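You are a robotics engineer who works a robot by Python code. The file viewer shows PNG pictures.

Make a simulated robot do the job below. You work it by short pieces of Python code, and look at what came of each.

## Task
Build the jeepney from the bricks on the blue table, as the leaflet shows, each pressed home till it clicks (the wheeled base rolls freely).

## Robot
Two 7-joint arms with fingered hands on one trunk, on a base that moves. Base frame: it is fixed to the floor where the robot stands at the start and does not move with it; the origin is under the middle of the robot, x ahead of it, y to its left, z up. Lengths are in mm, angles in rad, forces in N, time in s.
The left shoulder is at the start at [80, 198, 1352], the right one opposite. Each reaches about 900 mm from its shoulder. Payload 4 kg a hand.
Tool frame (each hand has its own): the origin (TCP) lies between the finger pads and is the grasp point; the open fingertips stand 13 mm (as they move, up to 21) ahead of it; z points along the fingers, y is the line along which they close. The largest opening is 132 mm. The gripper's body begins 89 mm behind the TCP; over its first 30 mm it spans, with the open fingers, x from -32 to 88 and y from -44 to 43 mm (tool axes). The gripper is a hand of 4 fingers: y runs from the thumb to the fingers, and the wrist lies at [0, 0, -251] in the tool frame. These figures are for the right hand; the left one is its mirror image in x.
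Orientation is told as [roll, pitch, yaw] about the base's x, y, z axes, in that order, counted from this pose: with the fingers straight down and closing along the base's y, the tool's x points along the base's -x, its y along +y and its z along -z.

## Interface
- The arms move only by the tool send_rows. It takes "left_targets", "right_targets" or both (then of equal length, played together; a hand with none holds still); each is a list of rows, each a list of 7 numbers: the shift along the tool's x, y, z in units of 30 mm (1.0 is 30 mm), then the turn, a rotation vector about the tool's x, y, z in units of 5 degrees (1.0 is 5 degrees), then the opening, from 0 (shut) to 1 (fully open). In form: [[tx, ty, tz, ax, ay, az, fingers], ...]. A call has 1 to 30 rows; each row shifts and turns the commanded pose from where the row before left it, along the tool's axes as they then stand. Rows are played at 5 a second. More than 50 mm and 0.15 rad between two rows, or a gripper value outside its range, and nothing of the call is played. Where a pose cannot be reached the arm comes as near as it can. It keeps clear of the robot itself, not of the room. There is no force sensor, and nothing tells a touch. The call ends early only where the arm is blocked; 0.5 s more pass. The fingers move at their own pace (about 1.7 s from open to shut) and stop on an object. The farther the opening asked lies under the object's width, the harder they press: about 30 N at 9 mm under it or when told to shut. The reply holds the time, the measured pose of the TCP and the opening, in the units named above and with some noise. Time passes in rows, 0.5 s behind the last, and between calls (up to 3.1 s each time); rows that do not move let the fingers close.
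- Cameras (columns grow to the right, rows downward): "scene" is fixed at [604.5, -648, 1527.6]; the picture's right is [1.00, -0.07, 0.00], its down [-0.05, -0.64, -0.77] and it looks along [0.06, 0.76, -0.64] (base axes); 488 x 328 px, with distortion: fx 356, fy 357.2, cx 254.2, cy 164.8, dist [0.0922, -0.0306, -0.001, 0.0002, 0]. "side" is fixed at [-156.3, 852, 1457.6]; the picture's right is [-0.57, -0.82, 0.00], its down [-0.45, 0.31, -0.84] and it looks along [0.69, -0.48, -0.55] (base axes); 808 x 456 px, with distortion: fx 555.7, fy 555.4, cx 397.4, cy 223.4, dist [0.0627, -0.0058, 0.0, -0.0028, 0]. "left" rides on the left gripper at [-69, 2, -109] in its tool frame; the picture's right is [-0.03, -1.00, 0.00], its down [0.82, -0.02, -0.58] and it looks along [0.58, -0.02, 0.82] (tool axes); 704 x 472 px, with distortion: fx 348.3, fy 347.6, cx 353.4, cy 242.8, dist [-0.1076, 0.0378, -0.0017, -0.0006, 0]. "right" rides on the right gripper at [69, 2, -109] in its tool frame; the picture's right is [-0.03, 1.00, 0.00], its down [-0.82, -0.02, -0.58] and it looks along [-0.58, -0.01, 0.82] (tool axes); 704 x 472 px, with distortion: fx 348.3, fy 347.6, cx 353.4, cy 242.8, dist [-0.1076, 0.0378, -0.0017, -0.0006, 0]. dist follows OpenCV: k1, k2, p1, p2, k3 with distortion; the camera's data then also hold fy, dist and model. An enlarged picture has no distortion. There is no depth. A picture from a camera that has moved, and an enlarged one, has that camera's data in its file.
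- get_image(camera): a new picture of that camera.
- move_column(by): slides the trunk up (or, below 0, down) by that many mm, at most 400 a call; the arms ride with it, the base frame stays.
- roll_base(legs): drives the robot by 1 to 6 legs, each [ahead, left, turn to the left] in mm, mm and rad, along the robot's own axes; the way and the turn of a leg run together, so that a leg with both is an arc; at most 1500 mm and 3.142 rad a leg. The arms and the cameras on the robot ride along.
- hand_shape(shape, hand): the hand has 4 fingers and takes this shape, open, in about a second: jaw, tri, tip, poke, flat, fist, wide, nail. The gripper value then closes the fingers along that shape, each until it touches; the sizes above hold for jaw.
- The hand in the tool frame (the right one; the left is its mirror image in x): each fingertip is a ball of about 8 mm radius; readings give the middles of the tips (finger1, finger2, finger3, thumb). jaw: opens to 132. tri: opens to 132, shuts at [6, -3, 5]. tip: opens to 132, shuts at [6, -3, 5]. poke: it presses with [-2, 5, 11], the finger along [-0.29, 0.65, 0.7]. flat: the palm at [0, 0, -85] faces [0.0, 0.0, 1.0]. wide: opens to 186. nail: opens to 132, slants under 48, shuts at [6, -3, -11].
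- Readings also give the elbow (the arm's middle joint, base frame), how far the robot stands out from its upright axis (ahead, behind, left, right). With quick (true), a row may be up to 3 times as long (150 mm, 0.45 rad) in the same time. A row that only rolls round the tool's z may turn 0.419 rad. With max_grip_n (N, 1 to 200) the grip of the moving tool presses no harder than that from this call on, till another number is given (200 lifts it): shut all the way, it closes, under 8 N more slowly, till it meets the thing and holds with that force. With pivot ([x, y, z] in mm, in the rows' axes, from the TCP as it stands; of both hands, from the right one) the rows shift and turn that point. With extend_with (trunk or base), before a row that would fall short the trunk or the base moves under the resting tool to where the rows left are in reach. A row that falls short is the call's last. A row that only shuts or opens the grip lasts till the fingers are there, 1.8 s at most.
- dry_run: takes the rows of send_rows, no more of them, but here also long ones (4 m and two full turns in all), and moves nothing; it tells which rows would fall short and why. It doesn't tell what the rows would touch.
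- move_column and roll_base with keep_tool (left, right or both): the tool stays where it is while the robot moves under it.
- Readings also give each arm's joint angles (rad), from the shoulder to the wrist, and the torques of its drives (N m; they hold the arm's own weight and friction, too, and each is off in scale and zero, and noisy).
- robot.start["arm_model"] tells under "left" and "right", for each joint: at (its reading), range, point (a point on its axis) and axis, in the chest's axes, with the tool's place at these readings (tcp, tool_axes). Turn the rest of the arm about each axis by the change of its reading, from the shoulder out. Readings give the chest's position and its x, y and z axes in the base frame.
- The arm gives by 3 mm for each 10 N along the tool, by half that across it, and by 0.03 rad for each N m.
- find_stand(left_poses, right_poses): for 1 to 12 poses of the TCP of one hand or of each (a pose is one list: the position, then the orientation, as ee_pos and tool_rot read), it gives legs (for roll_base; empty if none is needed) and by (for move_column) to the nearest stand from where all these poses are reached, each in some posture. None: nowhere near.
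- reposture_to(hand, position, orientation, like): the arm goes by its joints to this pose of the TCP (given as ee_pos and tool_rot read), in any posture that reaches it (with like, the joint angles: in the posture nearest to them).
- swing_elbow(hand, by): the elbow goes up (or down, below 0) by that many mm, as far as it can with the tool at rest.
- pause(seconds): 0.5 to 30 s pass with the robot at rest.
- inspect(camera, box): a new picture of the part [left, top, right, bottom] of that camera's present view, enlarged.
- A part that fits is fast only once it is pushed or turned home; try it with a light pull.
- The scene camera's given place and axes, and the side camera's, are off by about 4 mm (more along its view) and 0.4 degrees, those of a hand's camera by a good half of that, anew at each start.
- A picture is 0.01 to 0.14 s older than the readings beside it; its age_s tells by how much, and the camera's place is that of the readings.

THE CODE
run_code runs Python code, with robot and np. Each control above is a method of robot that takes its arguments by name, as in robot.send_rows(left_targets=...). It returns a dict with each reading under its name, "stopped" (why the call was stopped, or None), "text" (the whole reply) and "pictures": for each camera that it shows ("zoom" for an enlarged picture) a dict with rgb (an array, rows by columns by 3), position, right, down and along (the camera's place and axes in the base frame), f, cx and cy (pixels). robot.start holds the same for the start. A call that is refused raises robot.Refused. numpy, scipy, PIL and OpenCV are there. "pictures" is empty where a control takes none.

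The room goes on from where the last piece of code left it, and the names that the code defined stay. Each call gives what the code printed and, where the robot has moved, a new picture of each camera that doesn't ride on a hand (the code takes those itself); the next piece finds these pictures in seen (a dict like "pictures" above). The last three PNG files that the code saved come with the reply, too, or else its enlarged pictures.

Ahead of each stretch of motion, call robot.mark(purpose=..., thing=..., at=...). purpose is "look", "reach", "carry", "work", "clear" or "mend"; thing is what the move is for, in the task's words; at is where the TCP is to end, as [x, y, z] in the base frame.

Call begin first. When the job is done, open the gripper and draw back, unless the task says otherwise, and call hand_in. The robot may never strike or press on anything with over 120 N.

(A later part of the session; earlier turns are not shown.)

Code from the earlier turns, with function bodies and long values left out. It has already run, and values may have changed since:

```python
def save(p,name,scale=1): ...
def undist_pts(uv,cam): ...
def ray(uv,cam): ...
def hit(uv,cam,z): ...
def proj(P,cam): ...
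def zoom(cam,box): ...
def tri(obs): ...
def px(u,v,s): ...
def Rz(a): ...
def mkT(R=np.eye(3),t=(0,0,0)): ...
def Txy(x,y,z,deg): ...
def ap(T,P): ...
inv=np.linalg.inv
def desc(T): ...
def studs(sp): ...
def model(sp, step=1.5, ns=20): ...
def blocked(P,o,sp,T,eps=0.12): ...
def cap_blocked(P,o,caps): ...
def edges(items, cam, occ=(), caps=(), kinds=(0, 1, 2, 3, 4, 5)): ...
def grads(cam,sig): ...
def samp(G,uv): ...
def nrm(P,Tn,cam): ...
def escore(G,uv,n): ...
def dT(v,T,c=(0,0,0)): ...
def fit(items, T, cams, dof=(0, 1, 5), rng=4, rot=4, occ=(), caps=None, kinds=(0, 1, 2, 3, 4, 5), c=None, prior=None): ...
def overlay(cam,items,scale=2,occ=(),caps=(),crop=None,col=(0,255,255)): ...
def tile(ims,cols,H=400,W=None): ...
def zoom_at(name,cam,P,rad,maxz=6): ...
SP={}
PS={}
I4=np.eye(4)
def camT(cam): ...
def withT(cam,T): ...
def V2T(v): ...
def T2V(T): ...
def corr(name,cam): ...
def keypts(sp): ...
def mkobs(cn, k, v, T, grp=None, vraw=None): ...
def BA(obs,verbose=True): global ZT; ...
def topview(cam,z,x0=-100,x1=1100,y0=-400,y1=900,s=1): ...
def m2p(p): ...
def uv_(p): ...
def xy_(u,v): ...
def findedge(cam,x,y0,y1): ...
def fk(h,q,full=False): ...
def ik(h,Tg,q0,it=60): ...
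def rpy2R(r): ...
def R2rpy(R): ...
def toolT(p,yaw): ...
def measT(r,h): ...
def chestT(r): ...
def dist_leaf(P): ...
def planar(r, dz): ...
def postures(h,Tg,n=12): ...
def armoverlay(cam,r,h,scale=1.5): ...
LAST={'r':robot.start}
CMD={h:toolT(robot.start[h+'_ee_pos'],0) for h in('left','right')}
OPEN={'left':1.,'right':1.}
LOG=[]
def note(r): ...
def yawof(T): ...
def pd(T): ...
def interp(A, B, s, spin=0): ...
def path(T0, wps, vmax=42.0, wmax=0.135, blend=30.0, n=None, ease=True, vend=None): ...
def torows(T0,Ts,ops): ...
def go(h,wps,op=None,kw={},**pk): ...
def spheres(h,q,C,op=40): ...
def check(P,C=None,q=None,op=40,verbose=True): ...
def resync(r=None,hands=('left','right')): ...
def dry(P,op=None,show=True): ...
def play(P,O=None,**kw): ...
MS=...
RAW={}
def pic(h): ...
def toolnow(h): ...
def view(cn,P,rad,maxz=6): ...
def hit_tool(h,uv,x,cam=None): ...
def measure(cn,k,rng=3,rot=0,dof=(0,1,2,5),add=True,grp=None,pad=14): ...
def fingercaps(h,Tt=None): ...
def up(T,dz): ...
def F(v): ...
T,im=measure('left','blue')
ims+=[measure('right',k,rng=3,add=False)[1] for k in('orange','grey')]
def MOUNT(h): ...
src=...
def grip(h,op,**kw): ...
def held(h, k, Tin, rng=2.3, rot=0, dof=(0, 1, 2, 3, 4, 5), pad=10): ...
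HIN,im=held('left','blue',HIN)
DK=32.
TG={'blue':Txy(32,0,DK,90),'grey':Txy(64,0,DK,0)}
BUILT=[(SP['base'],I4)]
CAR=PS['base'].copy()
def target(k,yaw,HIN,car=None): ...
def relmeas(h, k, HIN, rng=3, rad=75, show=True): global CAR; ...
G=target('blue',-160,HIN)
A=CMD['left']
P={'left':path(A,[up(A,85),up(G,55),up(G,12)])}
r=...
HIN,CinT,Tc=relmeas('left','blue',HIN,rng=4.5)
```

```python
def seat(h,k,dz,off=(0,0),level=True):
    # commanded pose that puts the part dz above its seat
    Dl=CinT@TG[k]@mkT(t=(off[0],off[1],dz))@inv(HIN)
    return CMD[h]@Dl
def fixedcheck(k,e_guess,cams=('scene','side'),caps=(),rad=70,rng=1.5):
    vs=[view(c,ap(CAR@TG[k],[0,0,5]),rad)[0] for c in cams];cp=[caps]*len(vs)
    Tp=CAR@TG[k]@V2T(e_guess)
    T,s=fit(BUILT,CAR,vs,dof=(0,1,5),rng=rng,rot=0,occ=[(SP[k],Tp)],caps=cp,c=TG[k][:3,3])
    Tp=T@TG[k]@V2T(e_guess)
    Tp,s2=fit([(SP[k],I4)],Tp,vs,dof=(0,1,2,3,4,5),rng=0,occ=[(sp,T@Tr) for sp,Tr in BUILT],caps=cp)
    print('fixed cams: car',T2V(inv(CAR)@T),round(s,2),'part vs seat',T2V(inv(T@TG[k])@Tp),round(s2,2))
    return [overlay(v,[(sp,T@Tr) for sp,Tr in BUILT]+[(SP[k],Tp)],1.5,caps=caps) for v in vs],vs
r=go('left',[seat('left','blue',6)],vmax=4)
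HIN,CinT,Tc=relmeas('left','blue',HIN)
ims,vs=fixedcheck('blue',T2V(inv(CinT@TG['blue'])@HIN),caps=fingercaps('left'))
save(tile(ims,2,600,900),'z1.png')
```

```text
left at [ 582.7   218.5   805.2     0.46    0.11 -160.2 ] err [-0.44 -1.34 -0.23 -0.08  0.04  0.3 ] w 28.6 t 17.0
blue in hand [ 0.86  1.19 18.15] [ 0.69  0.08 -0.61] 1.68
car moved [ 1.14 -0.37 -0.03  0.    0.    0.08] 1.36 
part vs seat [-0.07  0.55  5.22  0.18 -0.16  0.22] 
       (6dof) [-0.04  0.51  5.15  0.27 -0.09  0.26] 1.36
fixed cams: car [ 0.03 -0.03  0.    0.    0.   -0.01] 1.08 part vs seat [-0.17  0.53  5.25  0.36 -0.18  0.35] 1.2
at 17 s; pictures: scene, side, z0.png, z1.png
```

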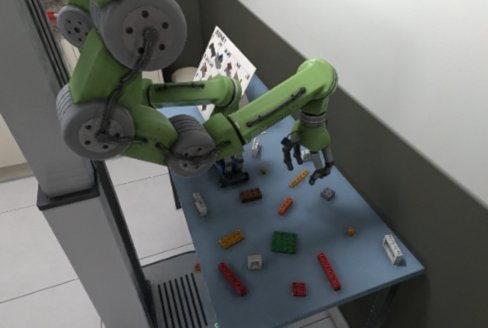

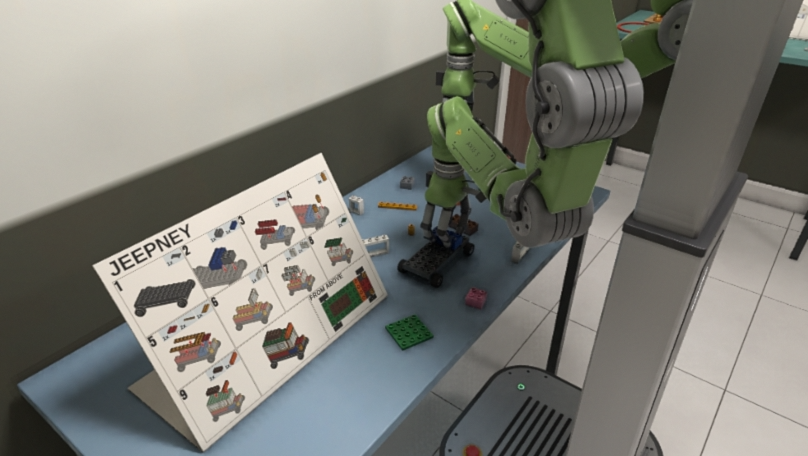

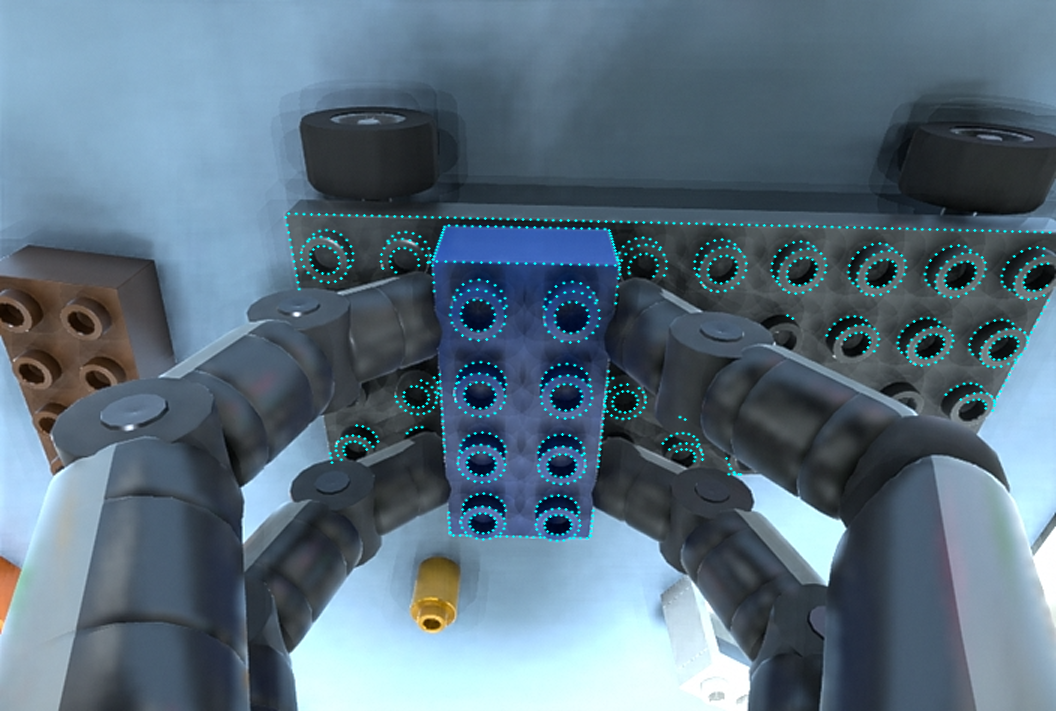

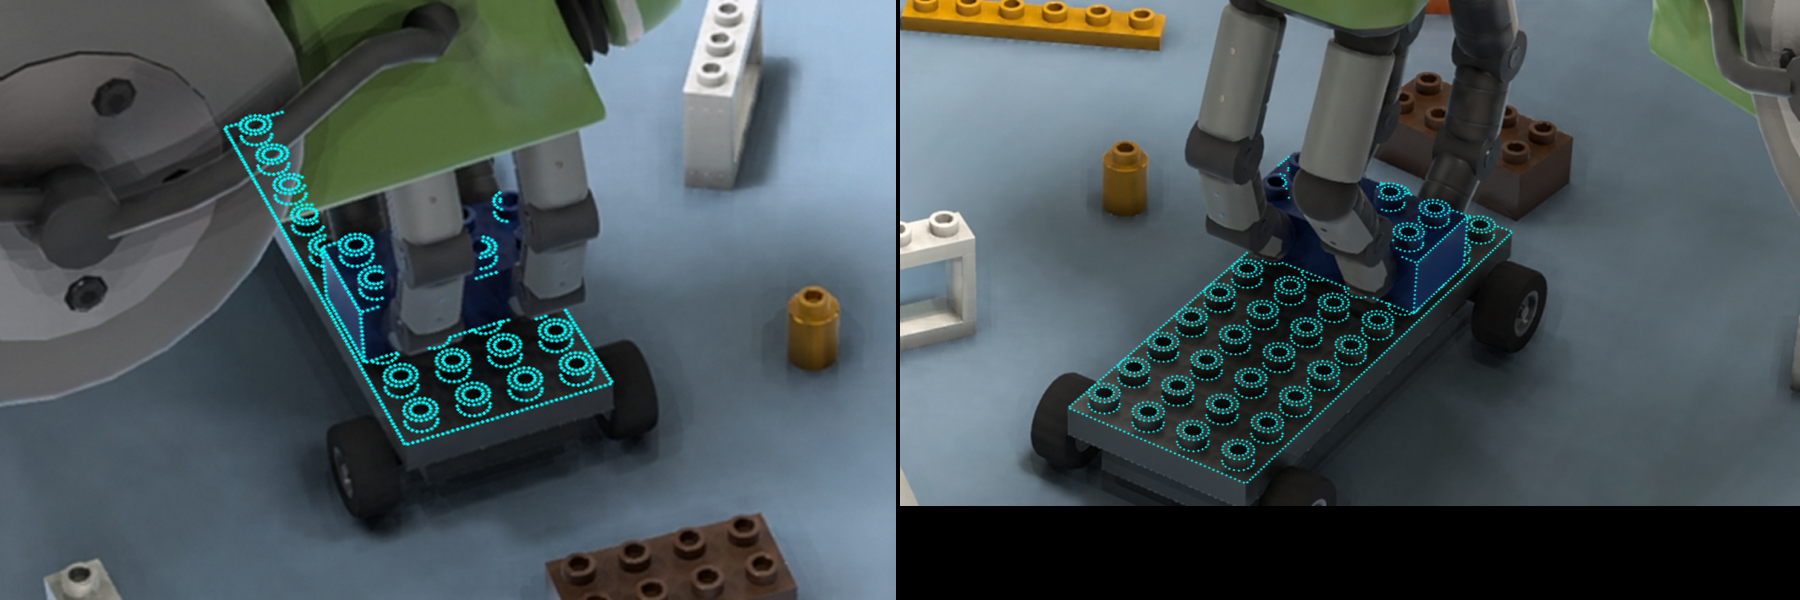

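```python
robot.mark(purpose='work',thing='blue 2x4 brick',at=F(seat('left','blue',0)[:3,3]))
r=play({'left':[seat('left','blue',z) for z in (3.5,1.5,-.5,-3)]})
HIN,CinT,Tc=relmeas('left','blue',HIN)
print(r['left_joint torques'],LOG[-2]['left_joint torques'],r['left_fingertips'])
```

```text
left at [ 581.7   217.3   802.2     0.63    0.29 -160.77] err [-1.73 -2.11  4.99 -0.1   0.37 -0.05] w 29.3 t 18.1
blue in hand [ 0.7   1.2  17.62] [ 0.58 -0.21 -0.71] 1.72
car moved [ 1.78 -0.91  0.19  0.    0.   -0.06] 1.34 
part vs seat [ 0.02 -0.01  3.2  -0.03 -0.01 -0.02] 
       (6dof) [ 0.04 -0.03  3.12  0.04  0.13  0.01] 1.34
[0.7, -0.11, 4.27, 3.71, -0.2, -0.05, 0.0] [-0.31, 2.07, 6.74, 6.36, -0.11, 0.11, -0.06] [[-17.9, 20.1, 3.9], [17.8, 20.4, 4.1], [17.8, -19.6, 4.5], [-19.4, -19.1, 4.0]]
at 18 s; pictures: scene, side, z0.png
```

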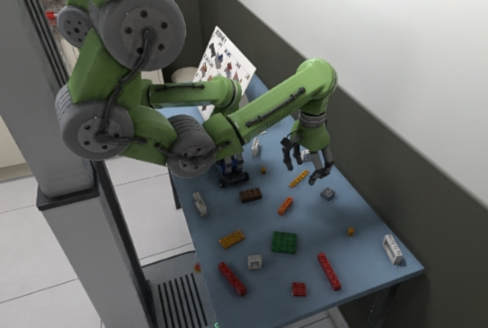

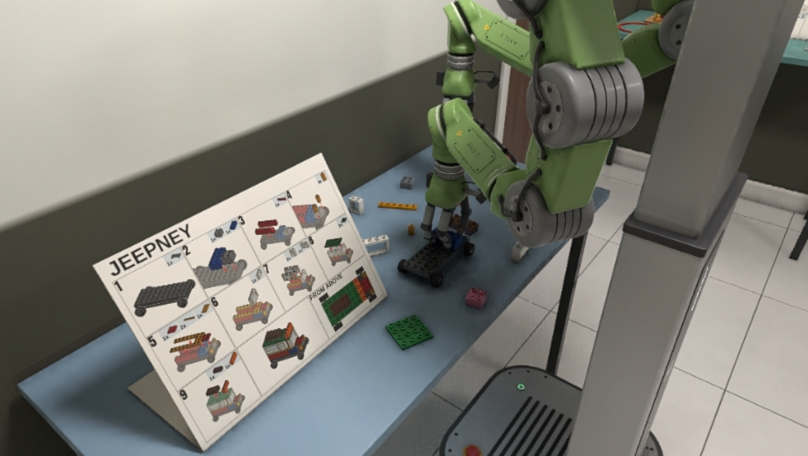

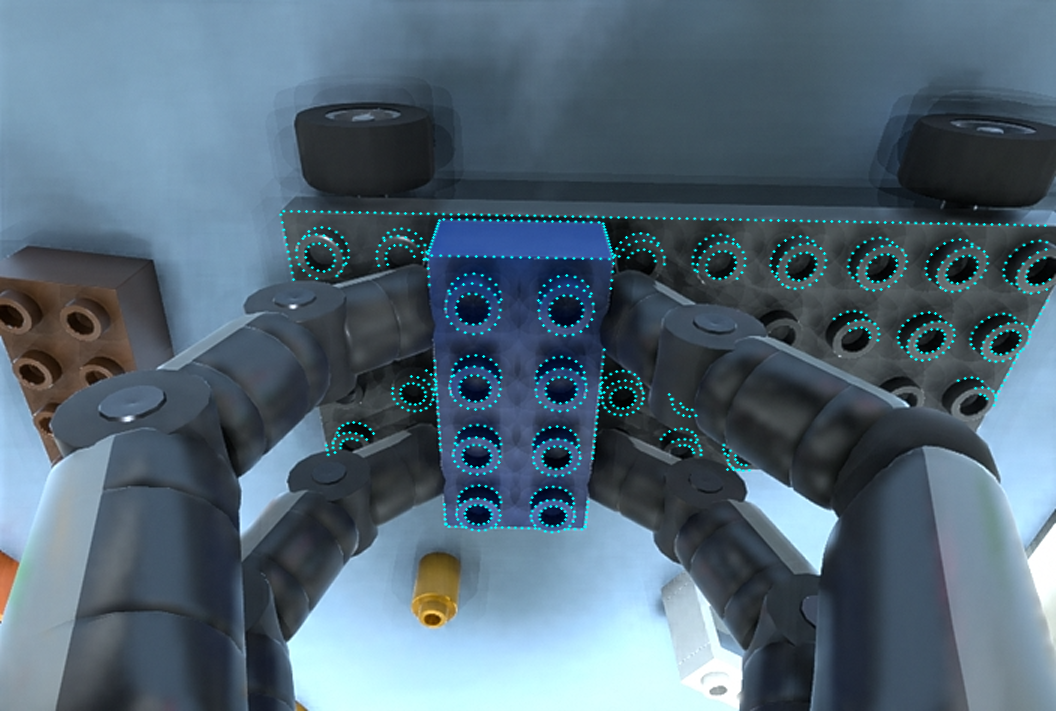

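```python
def force(h,r0,r1=None):
    r1=r1 or LAST['r'];T,p,a=fk(h,r1[h+'_joint angles'],True);J=np.cross(a,T[:3,3]-p)/1000
    dt=np.array(r1[h+'_joint torques'])-np.array(r0[h+'_joint torques'])
    f=np.linalg.lstsq(J[:5],dt[:5],rcond=None)[0];return chestT(r1)[:3,:3]@f
R_free=LOG[-2];print(force('left',R_free))
A=CMD['left'];r=play({'left':[up(A,-z) for z in (2,4,6)]})
HIN,CinT,Tc=relmeas('left','blue',HIN);print('F',force('left',R_free),r['left_fingertips'])
```

```text
[-0.01  2.26 -7.46]
left at [ 582.2   218.3   798.2     0.63    0.29 -160.77] err [-1.23 -1.11  6.99 -0.1   0.37 -0.05] w 29.5 t 19.0
blue in hand [ 0.76  1.21 17.43] [ 0.34 -0.02 -0.75] 1.66
car moved [ 1.4   0.01 -0.14  0.    0.   -0.17] 1.25 
part vs seat [ 0.32  0.08  0.38 -0.2  -0.33  0.04] 
       (6dof) [ 0.32  0.08  0.35 -0.19 -0.19  0.06] 1.26
F [  4.98   1.28 -18.04] [[-17.9, 20.1, 3.9], [17.8, 20.4, 4.1], [17.8, -19.6, 4.5], [-19.4, -19.1, 4.0]]
at 19 s; pictures: scene, side, z0.png
```

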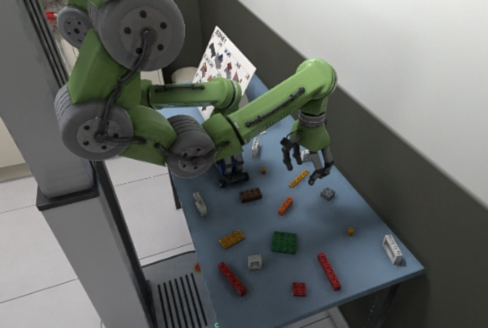

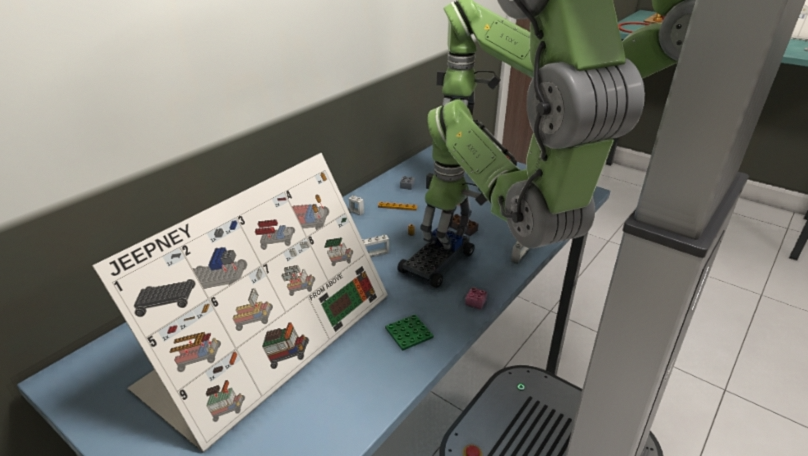

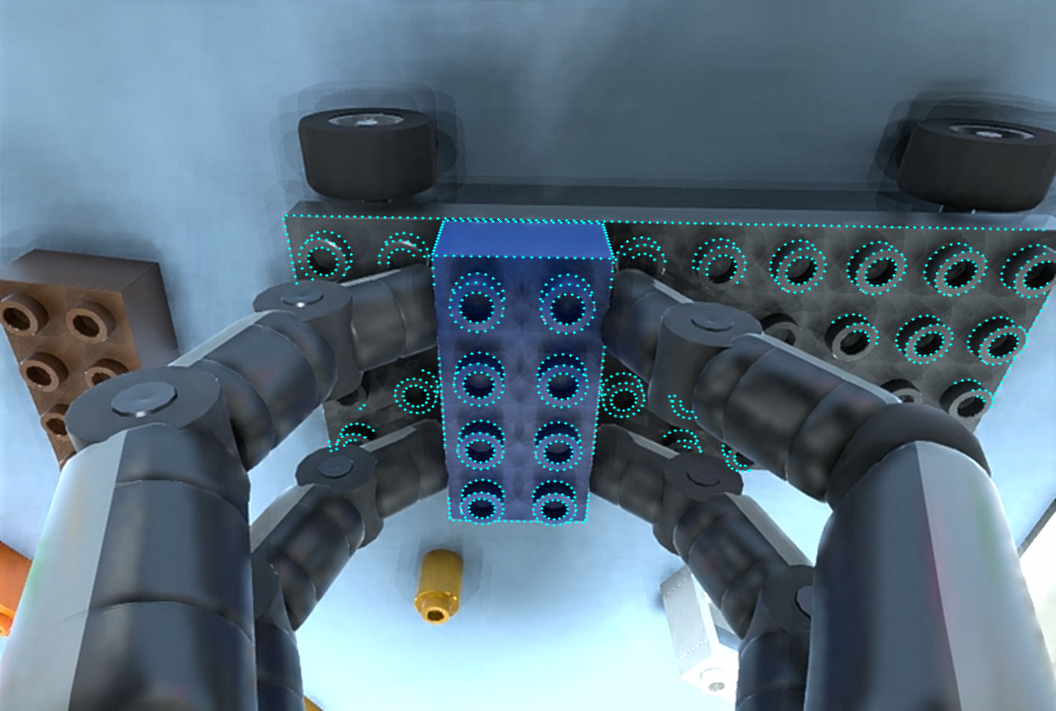

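```python
A=CMD['left'];r=play({'left':[up(A,-z) for z in (2,4)]})
HIN,CinT,Tc=relmeas('left','blue',HIN);print('F',force('left',R_free),r['left_fingertips'])
v,_=view('left',ap(Tc,[32,-32,33]),25);save(v,'z1.png',1.5)
v,_=view('side',ap(CAR,[32,-32,33]),25);save(v,'z2.png',1.5)
```

```text
left at [ 582.    217.2   798.4     0.46    0.29 -160.83] err [-1.43 -2.21 11.19 -0.27  0.37 -0.11] w 30.3 t 19.9
blue in hand [ 0.65  1.29 17.22] [ 0.41 -0.37 -0.85] 1.62
car moved [ 1.99  0.18  0.03  0.    0.   -0.07] 1.23 
part vs seat [ 0.21  0.03  0.36 -0.13  0.07 -0.04] 
       (6dof) [ 0.27 -0.03  0.16  0.07  0.21  0.05] 1.24
F [  8.52   1.07 -30.64] [[-17.9, 20.1, 3.9], [17.8, 20.4, 4.1], [17.8, -19.6, 4.5], [-19.7, -19.4, 2.4]]
at 20 s; pictures: scene, side, z0.png, z1.png, z2.png
```

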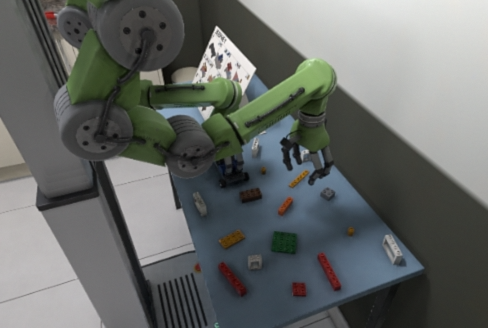

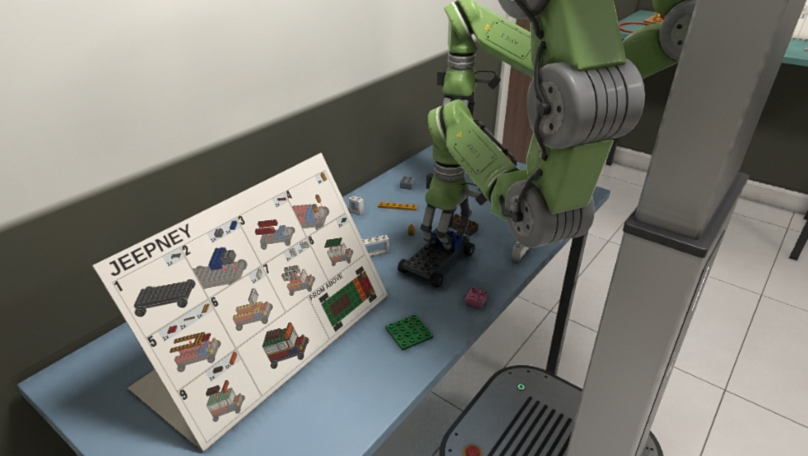

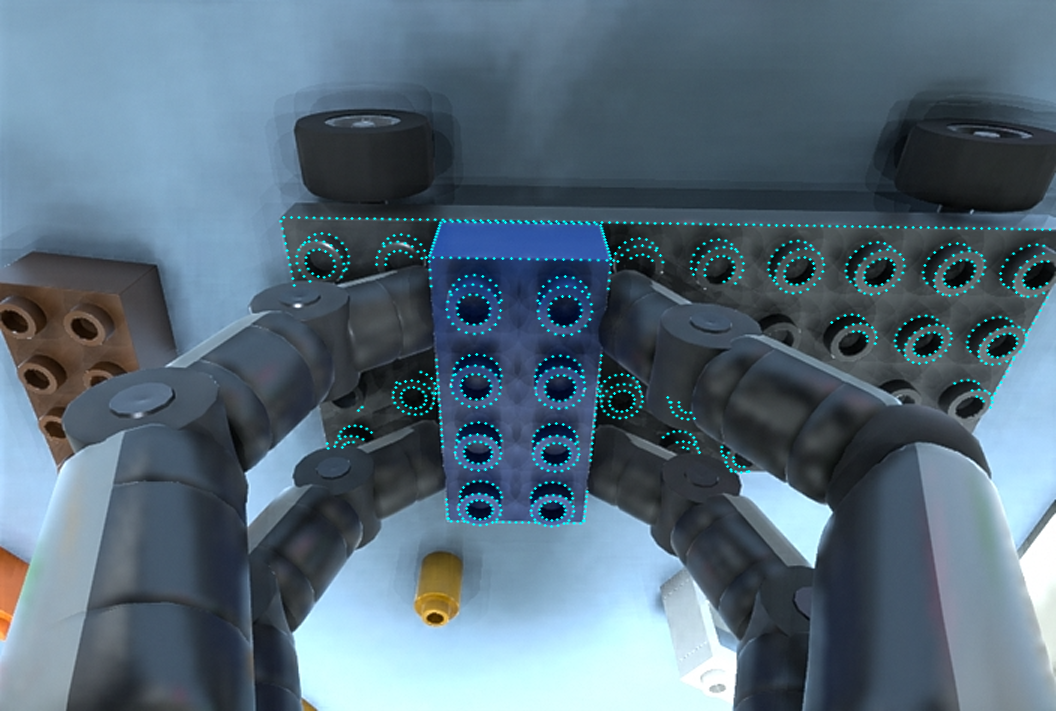

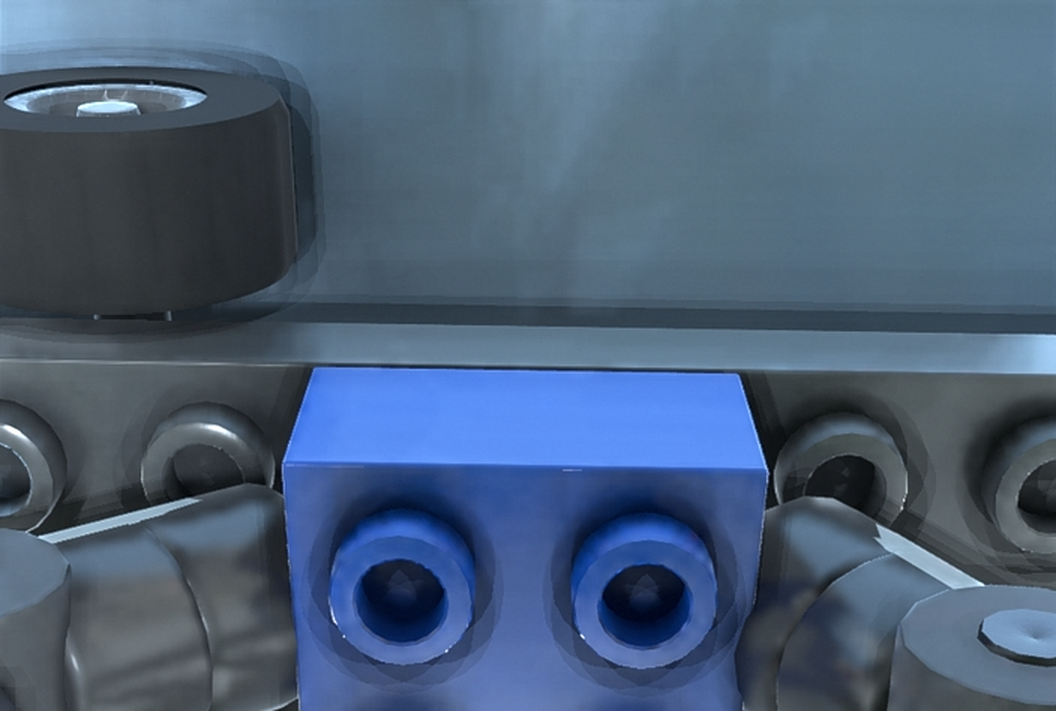

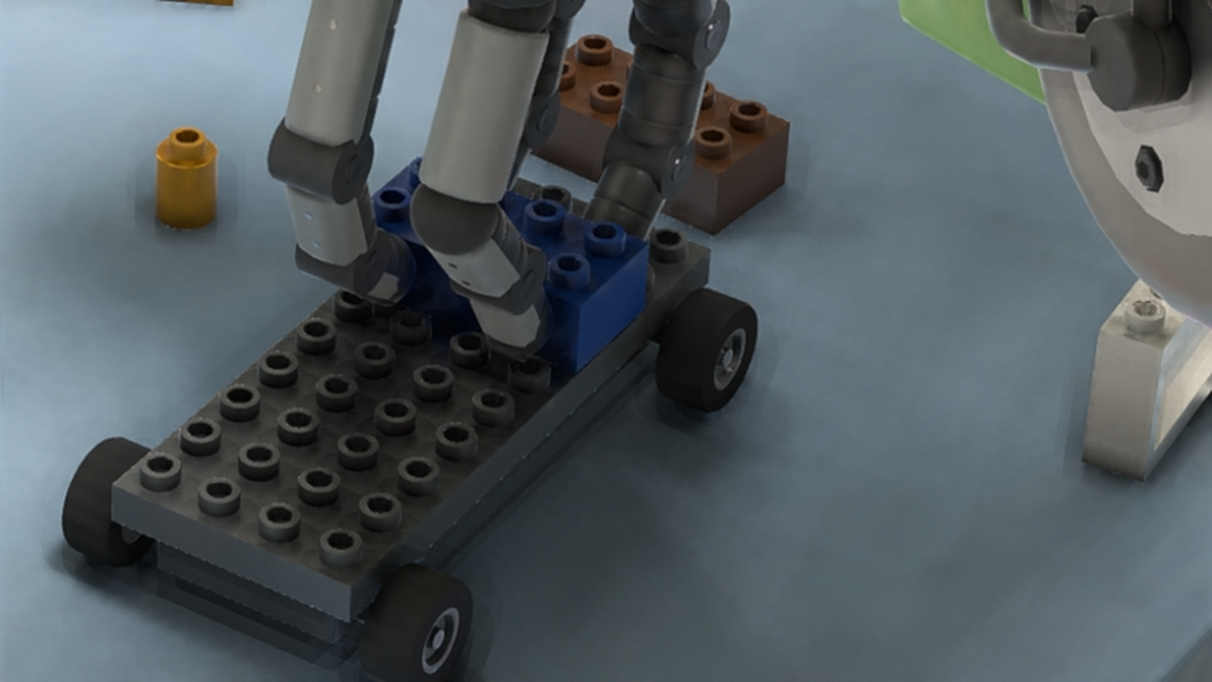

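```python
def release(h,unload,op,lift=0,**kw):
    A=up(CMD[h],unload);return play({h:[up(CMD[h],unload*.6),A,A,A]},{h:[OPEN[h]*132,OPEN[h]*132,op,op]},**kw)
BUILT.append((SP['blue'],TG['blue']))
PARK=toolT([*xy_(135,750),875],-250)
robot.mark(purpose='clear',thing='blue 2x4 brick',at=F(PARK[:3,3]))
A=up(CMD['left'],11.5)
ret=path(A,[up(A,75),PARK]);check({'left':ret})
P={'left':[up(CMD['left'],7),A,A,A,A]+ret}
if dry(P): r=play(P,{'left':[0,0,46,46,46,46,46,46,70]})
gr=PS['grey']
robot.mark(purpose='reach',thing='grey 2x2 brick',at=F(ap(gr,[0,0,18.5])))
r=note(robot.hand_shape(shape='tri',hand='right'));print(r['right_fingertips'],r['right_gripper_width']);OPEN['right']=1.
save(pic('left'),'z0.png',1.5);save(pic('right'),'z1.png',1.5)
```

```text
{'leaf': 53.27, 'wall': 308.05, 'arms': 164.4, 'ik': 0.02, 'j7': 2.73} {'left': array([ 0.79, -0.45,  0.33,  2.14,  1.15, -2.71, -2.73])}
DRY: left hand would fall short: row 14, 15, 16, 17, 18, 19, 20 (row 14: the arm would meet the robot's body; short by 20.0 mm and 0.105 rad; another posture of the arm reaches the last pose; with extend_with the robot looks for a place from which the rows are in reach)
[[18.0, 74.1, 5.7], [-18.2, 73.6, 6.1], [-17.8, -74.4, 6.3], [17.8, -72.8, 5.6]] 127.1
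at 21 s; pictures: scene, side, z0.png, z1.png
```

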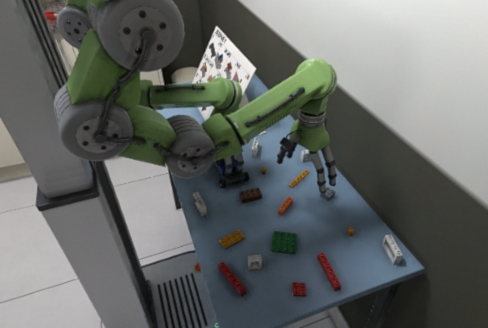

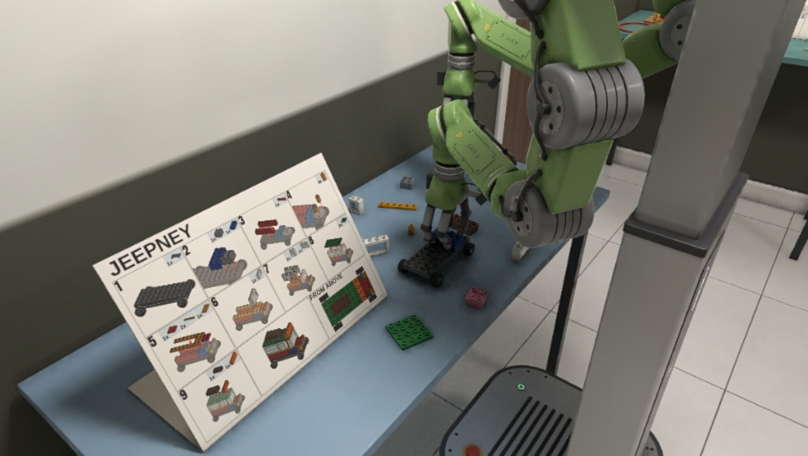

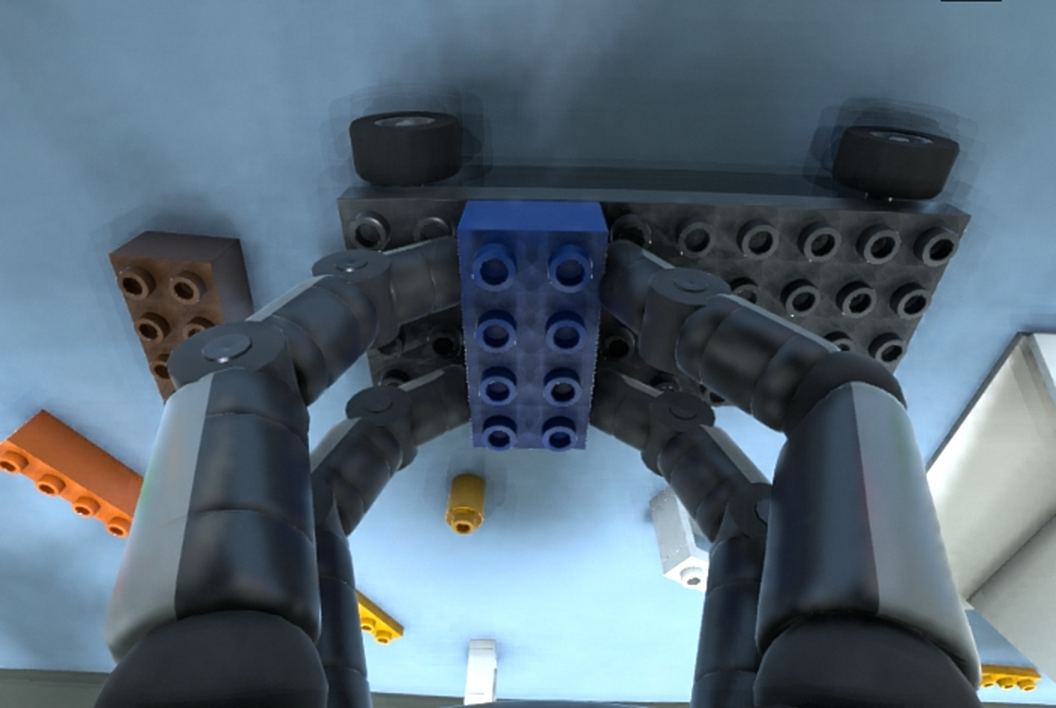

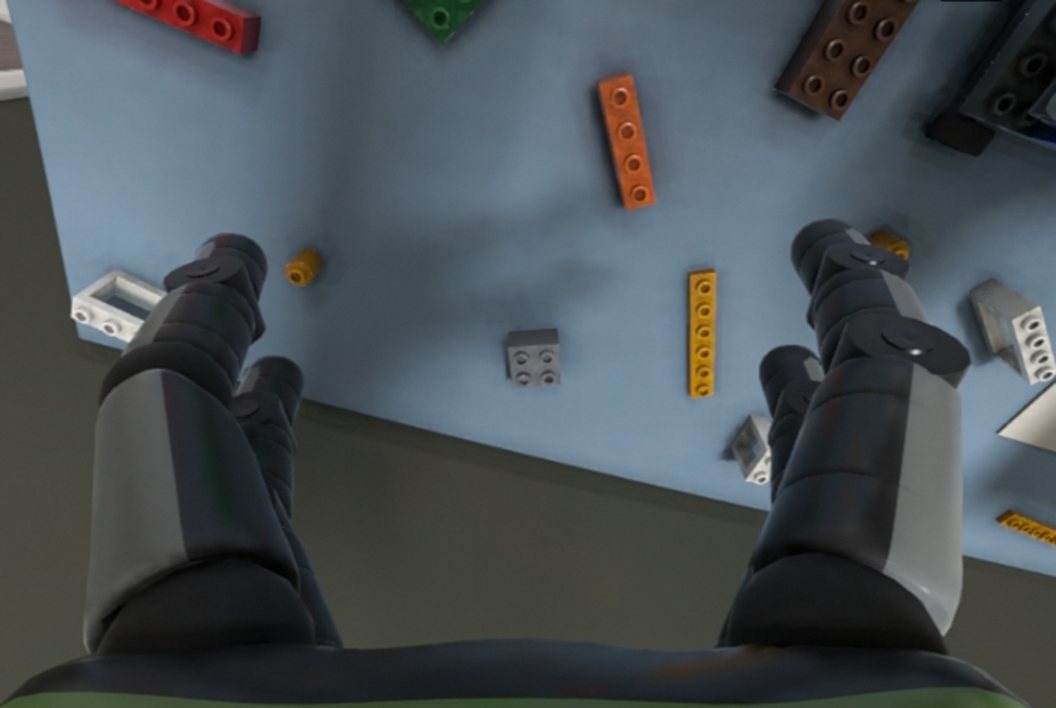

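```python
print(LAST['r']['left_joint angles'])
A=up(CMD['left'],11.5)
def uvT(u,v,z,yaw): return toolT([*xy_(u,v),z],yaw)
cands={'a':[up(A,45),uvT(215,590,845,-190),uvT(140,780,845,-210)],
'b':[up(A,45),uvT(230,580,840,-180),uvT(150,700,840,-200)],
'c':[up(A,45),uvT(250,560,850,-170)],
'd':[up(A,45),uvT(215,590,835,-190),uvT(130,830,835,-210)],
'e':[up(A,70),uvT(400,540,880,-160)],
'f':[up(A,45),uvT(190,600,835,-190),uvT(160,680,820,-200),uvT(120,850,850,-210)]}
for k,w in cands.items():
    print(k);ret=path(A,w);check({'left':ret});dry({'left':[A]+ret})
```

```text
[-0.531, -0.62, 0.578, 1.752, 0.728, -2.108, -0.291]
a
{'leaf': 1.16, 'wall': 277.74, 'arms': 168.69, 'ik': 0.03, 'j7': 2.3} {'left': array([ 0.86, -0.45,  0.41,  1.94,  0.95, -2.46, -2.3 ])}
DRY: every row is in reach
b
{'leaf': 4.12, 'wall': 266.88, 'arms': 168.81, 'ik': 0.02, 'j7': 1.92} {'left': array([ 0.57, -0.61,  0.44,  2.03,  0.88, -2.36, -1.92])}
DRY: every row is in reach
c
{'leaf': 40.59, 'wall': 238.09, 'arms': 169.5, 'ik': 0.01, 'j7': 0.7} {'left': array([-0.09, -0.51,  0.66,  1.73,  0.92, -2.41, -0.7 ])}
DRY: every row is in reach
d
{'leaf': 0.32, 'wall': 278.21, 'arms': 169.05, 'ik': 0.02, 'j7': 2.47} {'left': array([ 1.  , -0.33,  0.38,  1.83,  0.92, -2.42, -2.47])}
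DRY: every row is in reach
e
{'leaf': 72.6, 'wall': 88.08, 'arms': 163.12, 'ik': 0.02, 'j7': 0.49} {'left': array([-0.1 ,  0.01,  0.63,  1.25,  0.93, -2.43, -0.49])}
DRY: every row is in reach
f
{'leaf': 10.76, 'wall': 300.02, 'arms': 168.93, 'ik': 0.03, 'j7': 2.47} {'left': array([ 1.06, -0.31,  0.44,  1.8 ,  0.99, -2.5 , -2.47])}
DRY: every row is in reach
at 21 s; pictures: scene, side
```

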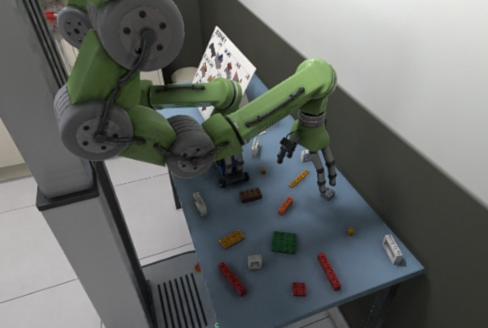

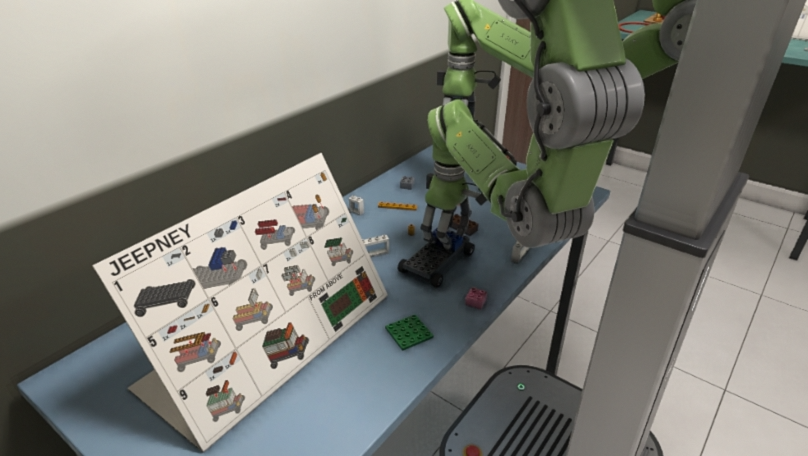

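```python
def dryok(P,op=None):
    n=max(len(v) for v in P.values());rows={}
    for h in P:
        Ts=list(P[h])+[P[h][-1]]*(n-len(P[h]))
        if n>30: Ts=[Ts[int(round(i))] for i in np.linspace(n/30-1,n-1,30)]
        rows[h+'_targets']=torows(CMD[h],Ts,[OPEN[h] if op is None else op/132]*len(Ts))
    return robot.dry_run(**rows)['text'].startswith('every row is in reach')
for z in (825,850,875):
  for u in (130,150,170):
    w=[up(A,40),uvT(u+10,620,z,-175),uvT(u-15,720,z,-190),uvT(110,830,z,-200)]
    ret=path(A,w);print(z,u,dryok({'left':[A]+ret}),end=' ');check({'left':ret},op=46)
```

```text
825 130 False {'leaf': 46.95, 'wall': 308.05, 'arms': 169.02, 'ik': 0.03, 'j7': 2.41} {'left': array([ 1.05, -0.38,  0.4 ,  1.82,  0.87, -2.35, -2.41])}
825 150 False {'leaf': 31.89, 'wall': 308.05, 'arms': 169.03, 'ik': 0.03, 'j7': 2.41} {'left': array([ 1.05, -0.38,  0.4 ,  1.83,  0.87, -2.35, -2.41])}
825 170 True {'leaf': 16.46, 'wall': 307.97, 'arms': 168.98, 'ik': 0.03, 'j7': 2.41} {'left': array([ 1.05, -0.37,  0.39,  1.83,  0.88, -2.35, -2.41])}
850 130 False {'leaf': 57.58, 'wall': 308.05, 'arms': 169.01, 'ik': 0.03, 'j7': 2.3} {'left': array([ 1.05, -0.39,  0.45,  1.86,  0.98, -2.5 , -2.3 ])}
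850 150 False {'leaf': 42.62, 'wall': 308.05, 'arms': 169.02, 'ik': 0.03, 'j7': 2.3} {'left': array([ 1.05, -0.38,  0.44,  1.87,  0.98, -2.5 , -2.3 ])}
850 170 True {'leaf': 27.24, 'wall': 307.97, 'arms': 168.97, 'ik': 0.03, 'j7': 2.3} {'left': array([ 1.05, -0.38,  0.43,  1.87,  0.98, -2.5 , -2.3 ])}
875 130 False {'leaf': 68.21, 'wall': 308.05, 'arms': 168.95, 'ik': 0.03, 'j7': 2.16} {'left': array([ 1.05, -0.4 ,  0.51,  1.89,  1.12, -2.66, -2.16])}
875 150 False {'leaf': 53.6, 'wall': 308.05, 'arms': 168.96, 'ik': 0.01, 'j7': 2.16} {'left': array([ 1.05, -0.39,  0.5 ,  1.9 ,  1.12, -2.67, -2.16])}
875 170 True {'leaf': 38.54, 'wall': 307.97, 'arms': 168.91, 'ik': 0.03, 'j7': 2.15} {'left': array([ 1.05, -0.39,  0.49,  1.9 ,  1.13, -2.68, -2.15])}
at 21 s; pictures: scene, side
```

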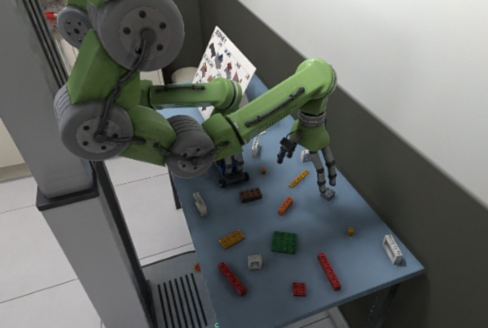

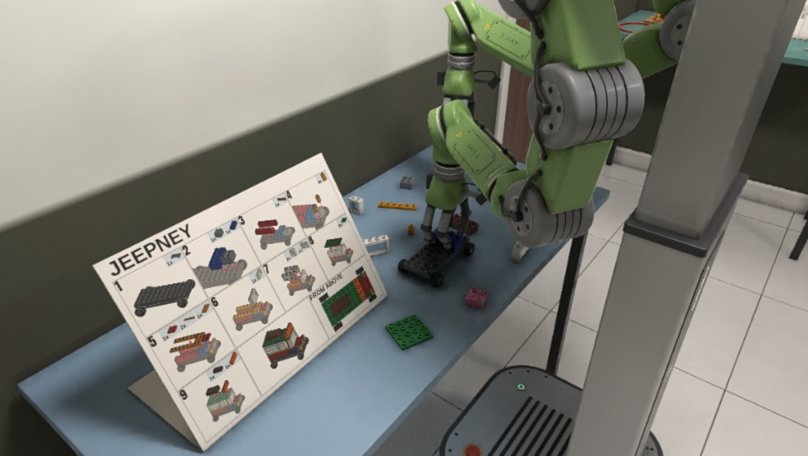

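```python
PARK=uvT(150,770,890,-235)
ret=path(A,[up(A,70),uvT(190,620,885,-190),PARK],vmax=35)
PL_=[up(CMD['left'],7),A,A,A,A]+ret
CMD['right']=toolnow('right')
Gg=toolT(ap(gr,[0,0,18.5]),desc(gr)[5])
PR_=path(CMD['right'],[up(Gg,50)],n=len(PL_))
P={'left':PL_,'right':PR_};check(P,op=46)
robot.mark(purpose='clear',thing='blue 2x4 brick',at=F(PARK[:3,3]))
if dry(P):
    r=play(P,{'left':[0,0,46],'right':54})
    print(r['right_fingertips'])
    save(pic('left'),'z0.png',1.5);save(pic('right'),'z1.png',1.5)
    save(view('scene',CMD['right'][:3,3]+[0,0,20],90)[0],'z2.png',2)
```

```text
{'leaf': 30.92, 'wall': 62.63, 'arms': 154.35, 'ik': 0.02, 'j7': 2.37} {'left': array([ 0.8 , -0.45,  0.49,  2.01,  1.27, -2.83, -2.37]), 'right': array([-0.17,  0.05,  0.75,  0.81,  2.49,  1.97,  0.69])}
DRY: every row is in reach
STOPPED: stopped in row 13 (left hand): the arm was blocked (arm near the robot's body); the commanded pose is now the measured one
Traceback (most recent call last):
  File "code37", line 10, in <module>
    r=play(P,{'left':[0,0,46],'right':54})
  File "code23", line 11, in play
    resync(r,tuple(P));raise RuntimeError('stopped: '+r['stopped']+str({h:pd(measT(r,h)) for h in P}))
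                       ^^^^^^^^^^^^^^^^^^^^^^^^^^^^^^^^^^^^^^^^^^^^^^^^^^^^^^^^^^^^^^^^^^^^^^^^^^^^^^^
RuntimeError: stopped: stopped in row 13 (left hand): the arm was blocked (arm near the robot's body); the commanded pose is now the measured one{'left': array([552.9 , 330.2 , 880.4 ,   0.92,   0.46, 177.5 ]), 'right': array([839.6 ,  77.9 , 862.6 ,  -0.  ,   0.23,  39.19])}
at 24 s; pictures: scene, side
```

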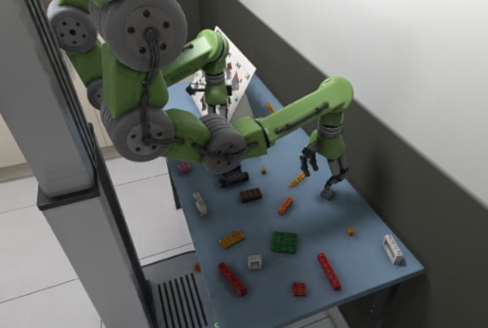

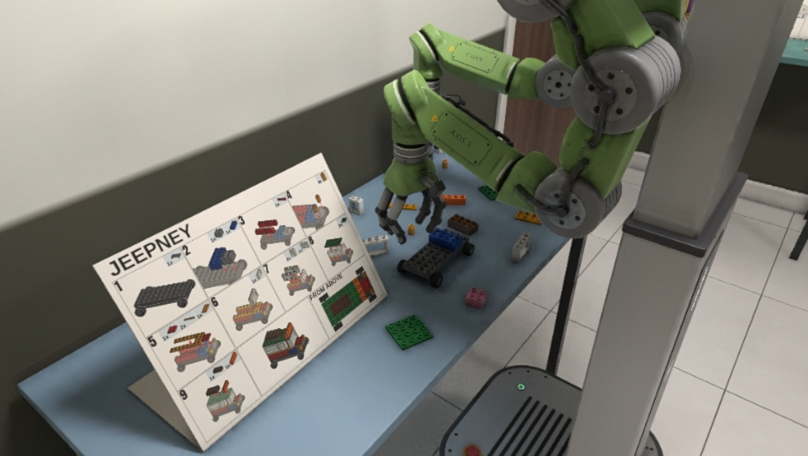

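```python
r=LAST['r'];print(r['left_joint angles'],r['left_elbow'],r['chest position'],r['right_fingertips'])
robot.mark(purpose='clear',thing='blue 2x4 brick',at=F(uvT(120,770,890,0)[:3,3]))
r=note(robot.roll_base(legs=[[-60,0,0]]));print(r['robot x, y, heading'],r['chest position'],r['left_ee_pos'],r['right_ee_pos'])
resync()
PARK=uvT(140,770,880,-235)
PL_=path(CMD['left'],[uvT(175,650,880,-195),PARK],vmax=35)
PR_=path(CMD['right'],[up(Gg,50)],n=len(PL_))
P={'left':PL_,'right':PR_};check(P,op=46);dry(P)
save(pic('right'),'z1.png',1.5)
```

```text
[-0.009, -0.771, 0.728, 1.974, 1.0, -2.498, -0.923] [267.5, 246.2, 1059.2] [333.7, 60.1, 1348.2] [[17.2, 34.3, 5.0], [-18.7, 35.6, 4.3], [-18.0, -35.0, 5.1], [17.3, -35.2, 4.8]]
[273.7, 39.8, 0.308] [272.3, 40.9, 1348.2] [492.6, 311.5, 880.3] [778.2, 60.3, 862.1]
{'leaf': 41.9, 'wall': 62.61, 'arms': 243.05, 'ik': 0.01, 'j7': 2.32} {'left': array([ 0.67, -0.33,  0.47,  1.88,  1.19, -2.75, -2.32]), 'right': array([-0.15,  0.39,  0.52,  0.6 ,  2.56,  1.84,  0.73])}
DRY: every row is in reach
at 25 s; pictures: scene, side, z1.png
```

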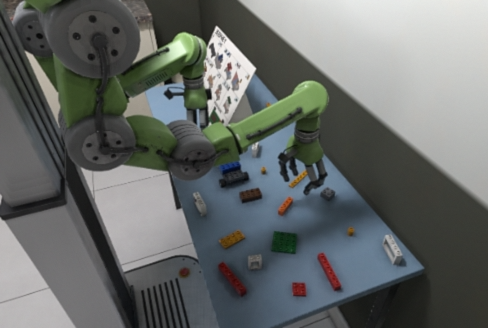

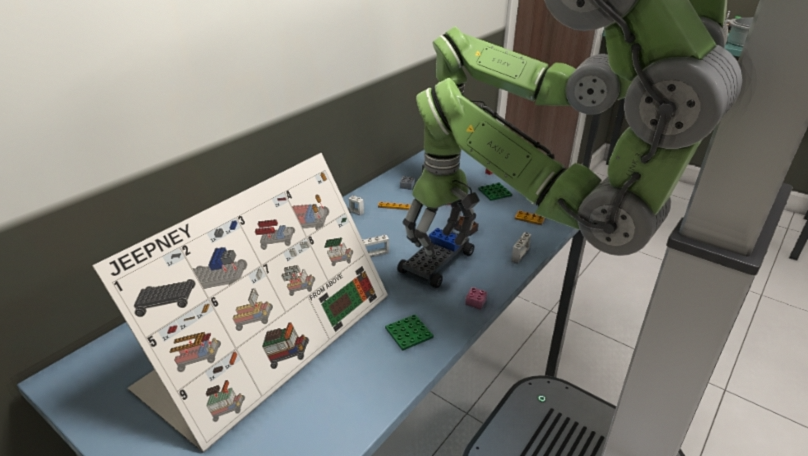

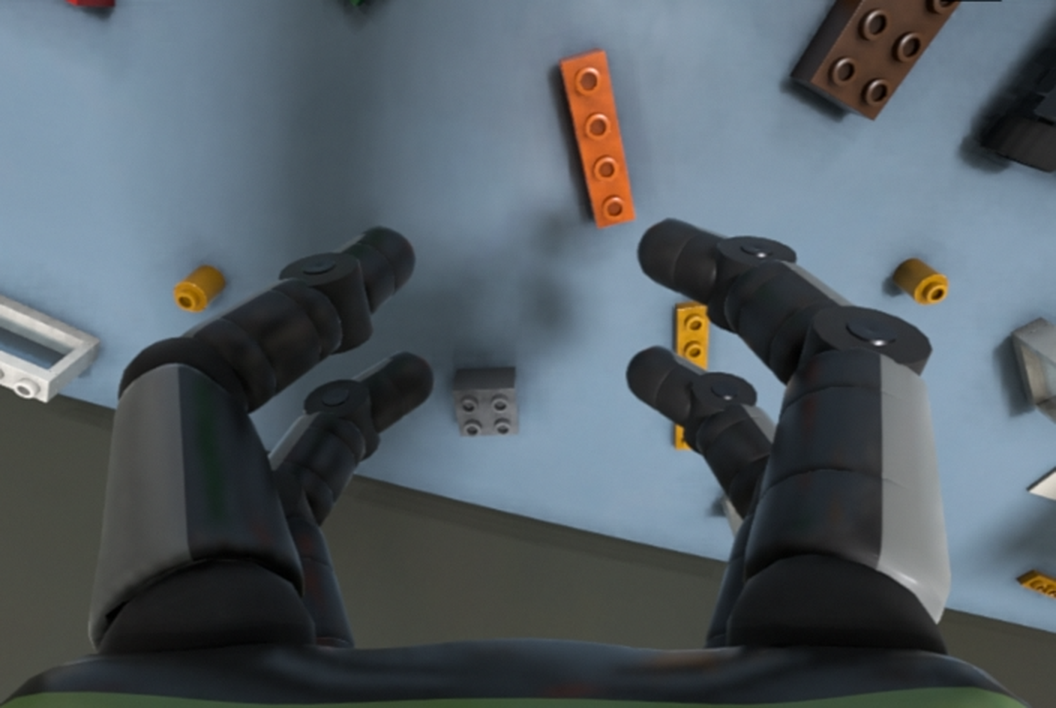

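```python
Gg=toolT(ap(gr,[0,0,18.5]),desc(gr)[5])@mkT(t=(15.5,0,0))
PL_=path(CMD['left'],[uvT(175,600,880,-190),uvT(170,700,880,-210),PARK],vmax=35)
PR_=path(CMD['right'],[up(Gg,45),Gg],n=len(PL_))
P={'left':PL_,'right':PR_};check(P,op=46)
robot.mark(purpose='reach',thing='grey 2x2 brick',at=F(Gg[:3,3]))
if dry(P):
    r=play(P,{'right':50});print(r['left_joint angles'],r['right_joint angles'],r['chest position'])
    T,im=measure('right','grey');print(desc(inv(toolnow('right'))@T))
    save(pic('left'),'z0.png',1.5);save(pic('right'),'z1.png',1.5)
```

```text
{'leaf': 38.91, 'wall': 76.85, 'arms': 244.42, 'ik': 0.01, 'j7': 2.32} {'left': array([ 0.67, -0.33,  0.47,  1.88,  1.19, -2.75, -2.32]), 'right': array([-0.14,  0.4 ,  0.41,  0.58,  2.63,  1.68,  0.8 ])}
DRY: every row is in reach
left at [455.5  499.4  880.1    0.17   0.11 125.02] err [2.6  1.76 0.1  0.17 0.11 0.02] w 46.5 t 27.8
right at [867.6   97.3  767.1   -0.06   0.    40.74] err [ 2.06  0.85 -0.2  -0.06  0.   -0.18] w 49.1 t 27.8
[0.677, -0.386, 0.562, 1.827, 1.133, -2.679, -2.384] [-0.138, 0.391, 0.41, 0.604, 2.63, 1.682, 0.801] [277.2, 42.8, 1351.6]
right grey [0.67 0.98 0.04] [0.27 0.65 0.73 0.08] 1.22
[ -13.68    1.2    18.58 -179.97    0.09  179.67]
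at 28 s; pictures: scene, side, z0.png, z1.png
```

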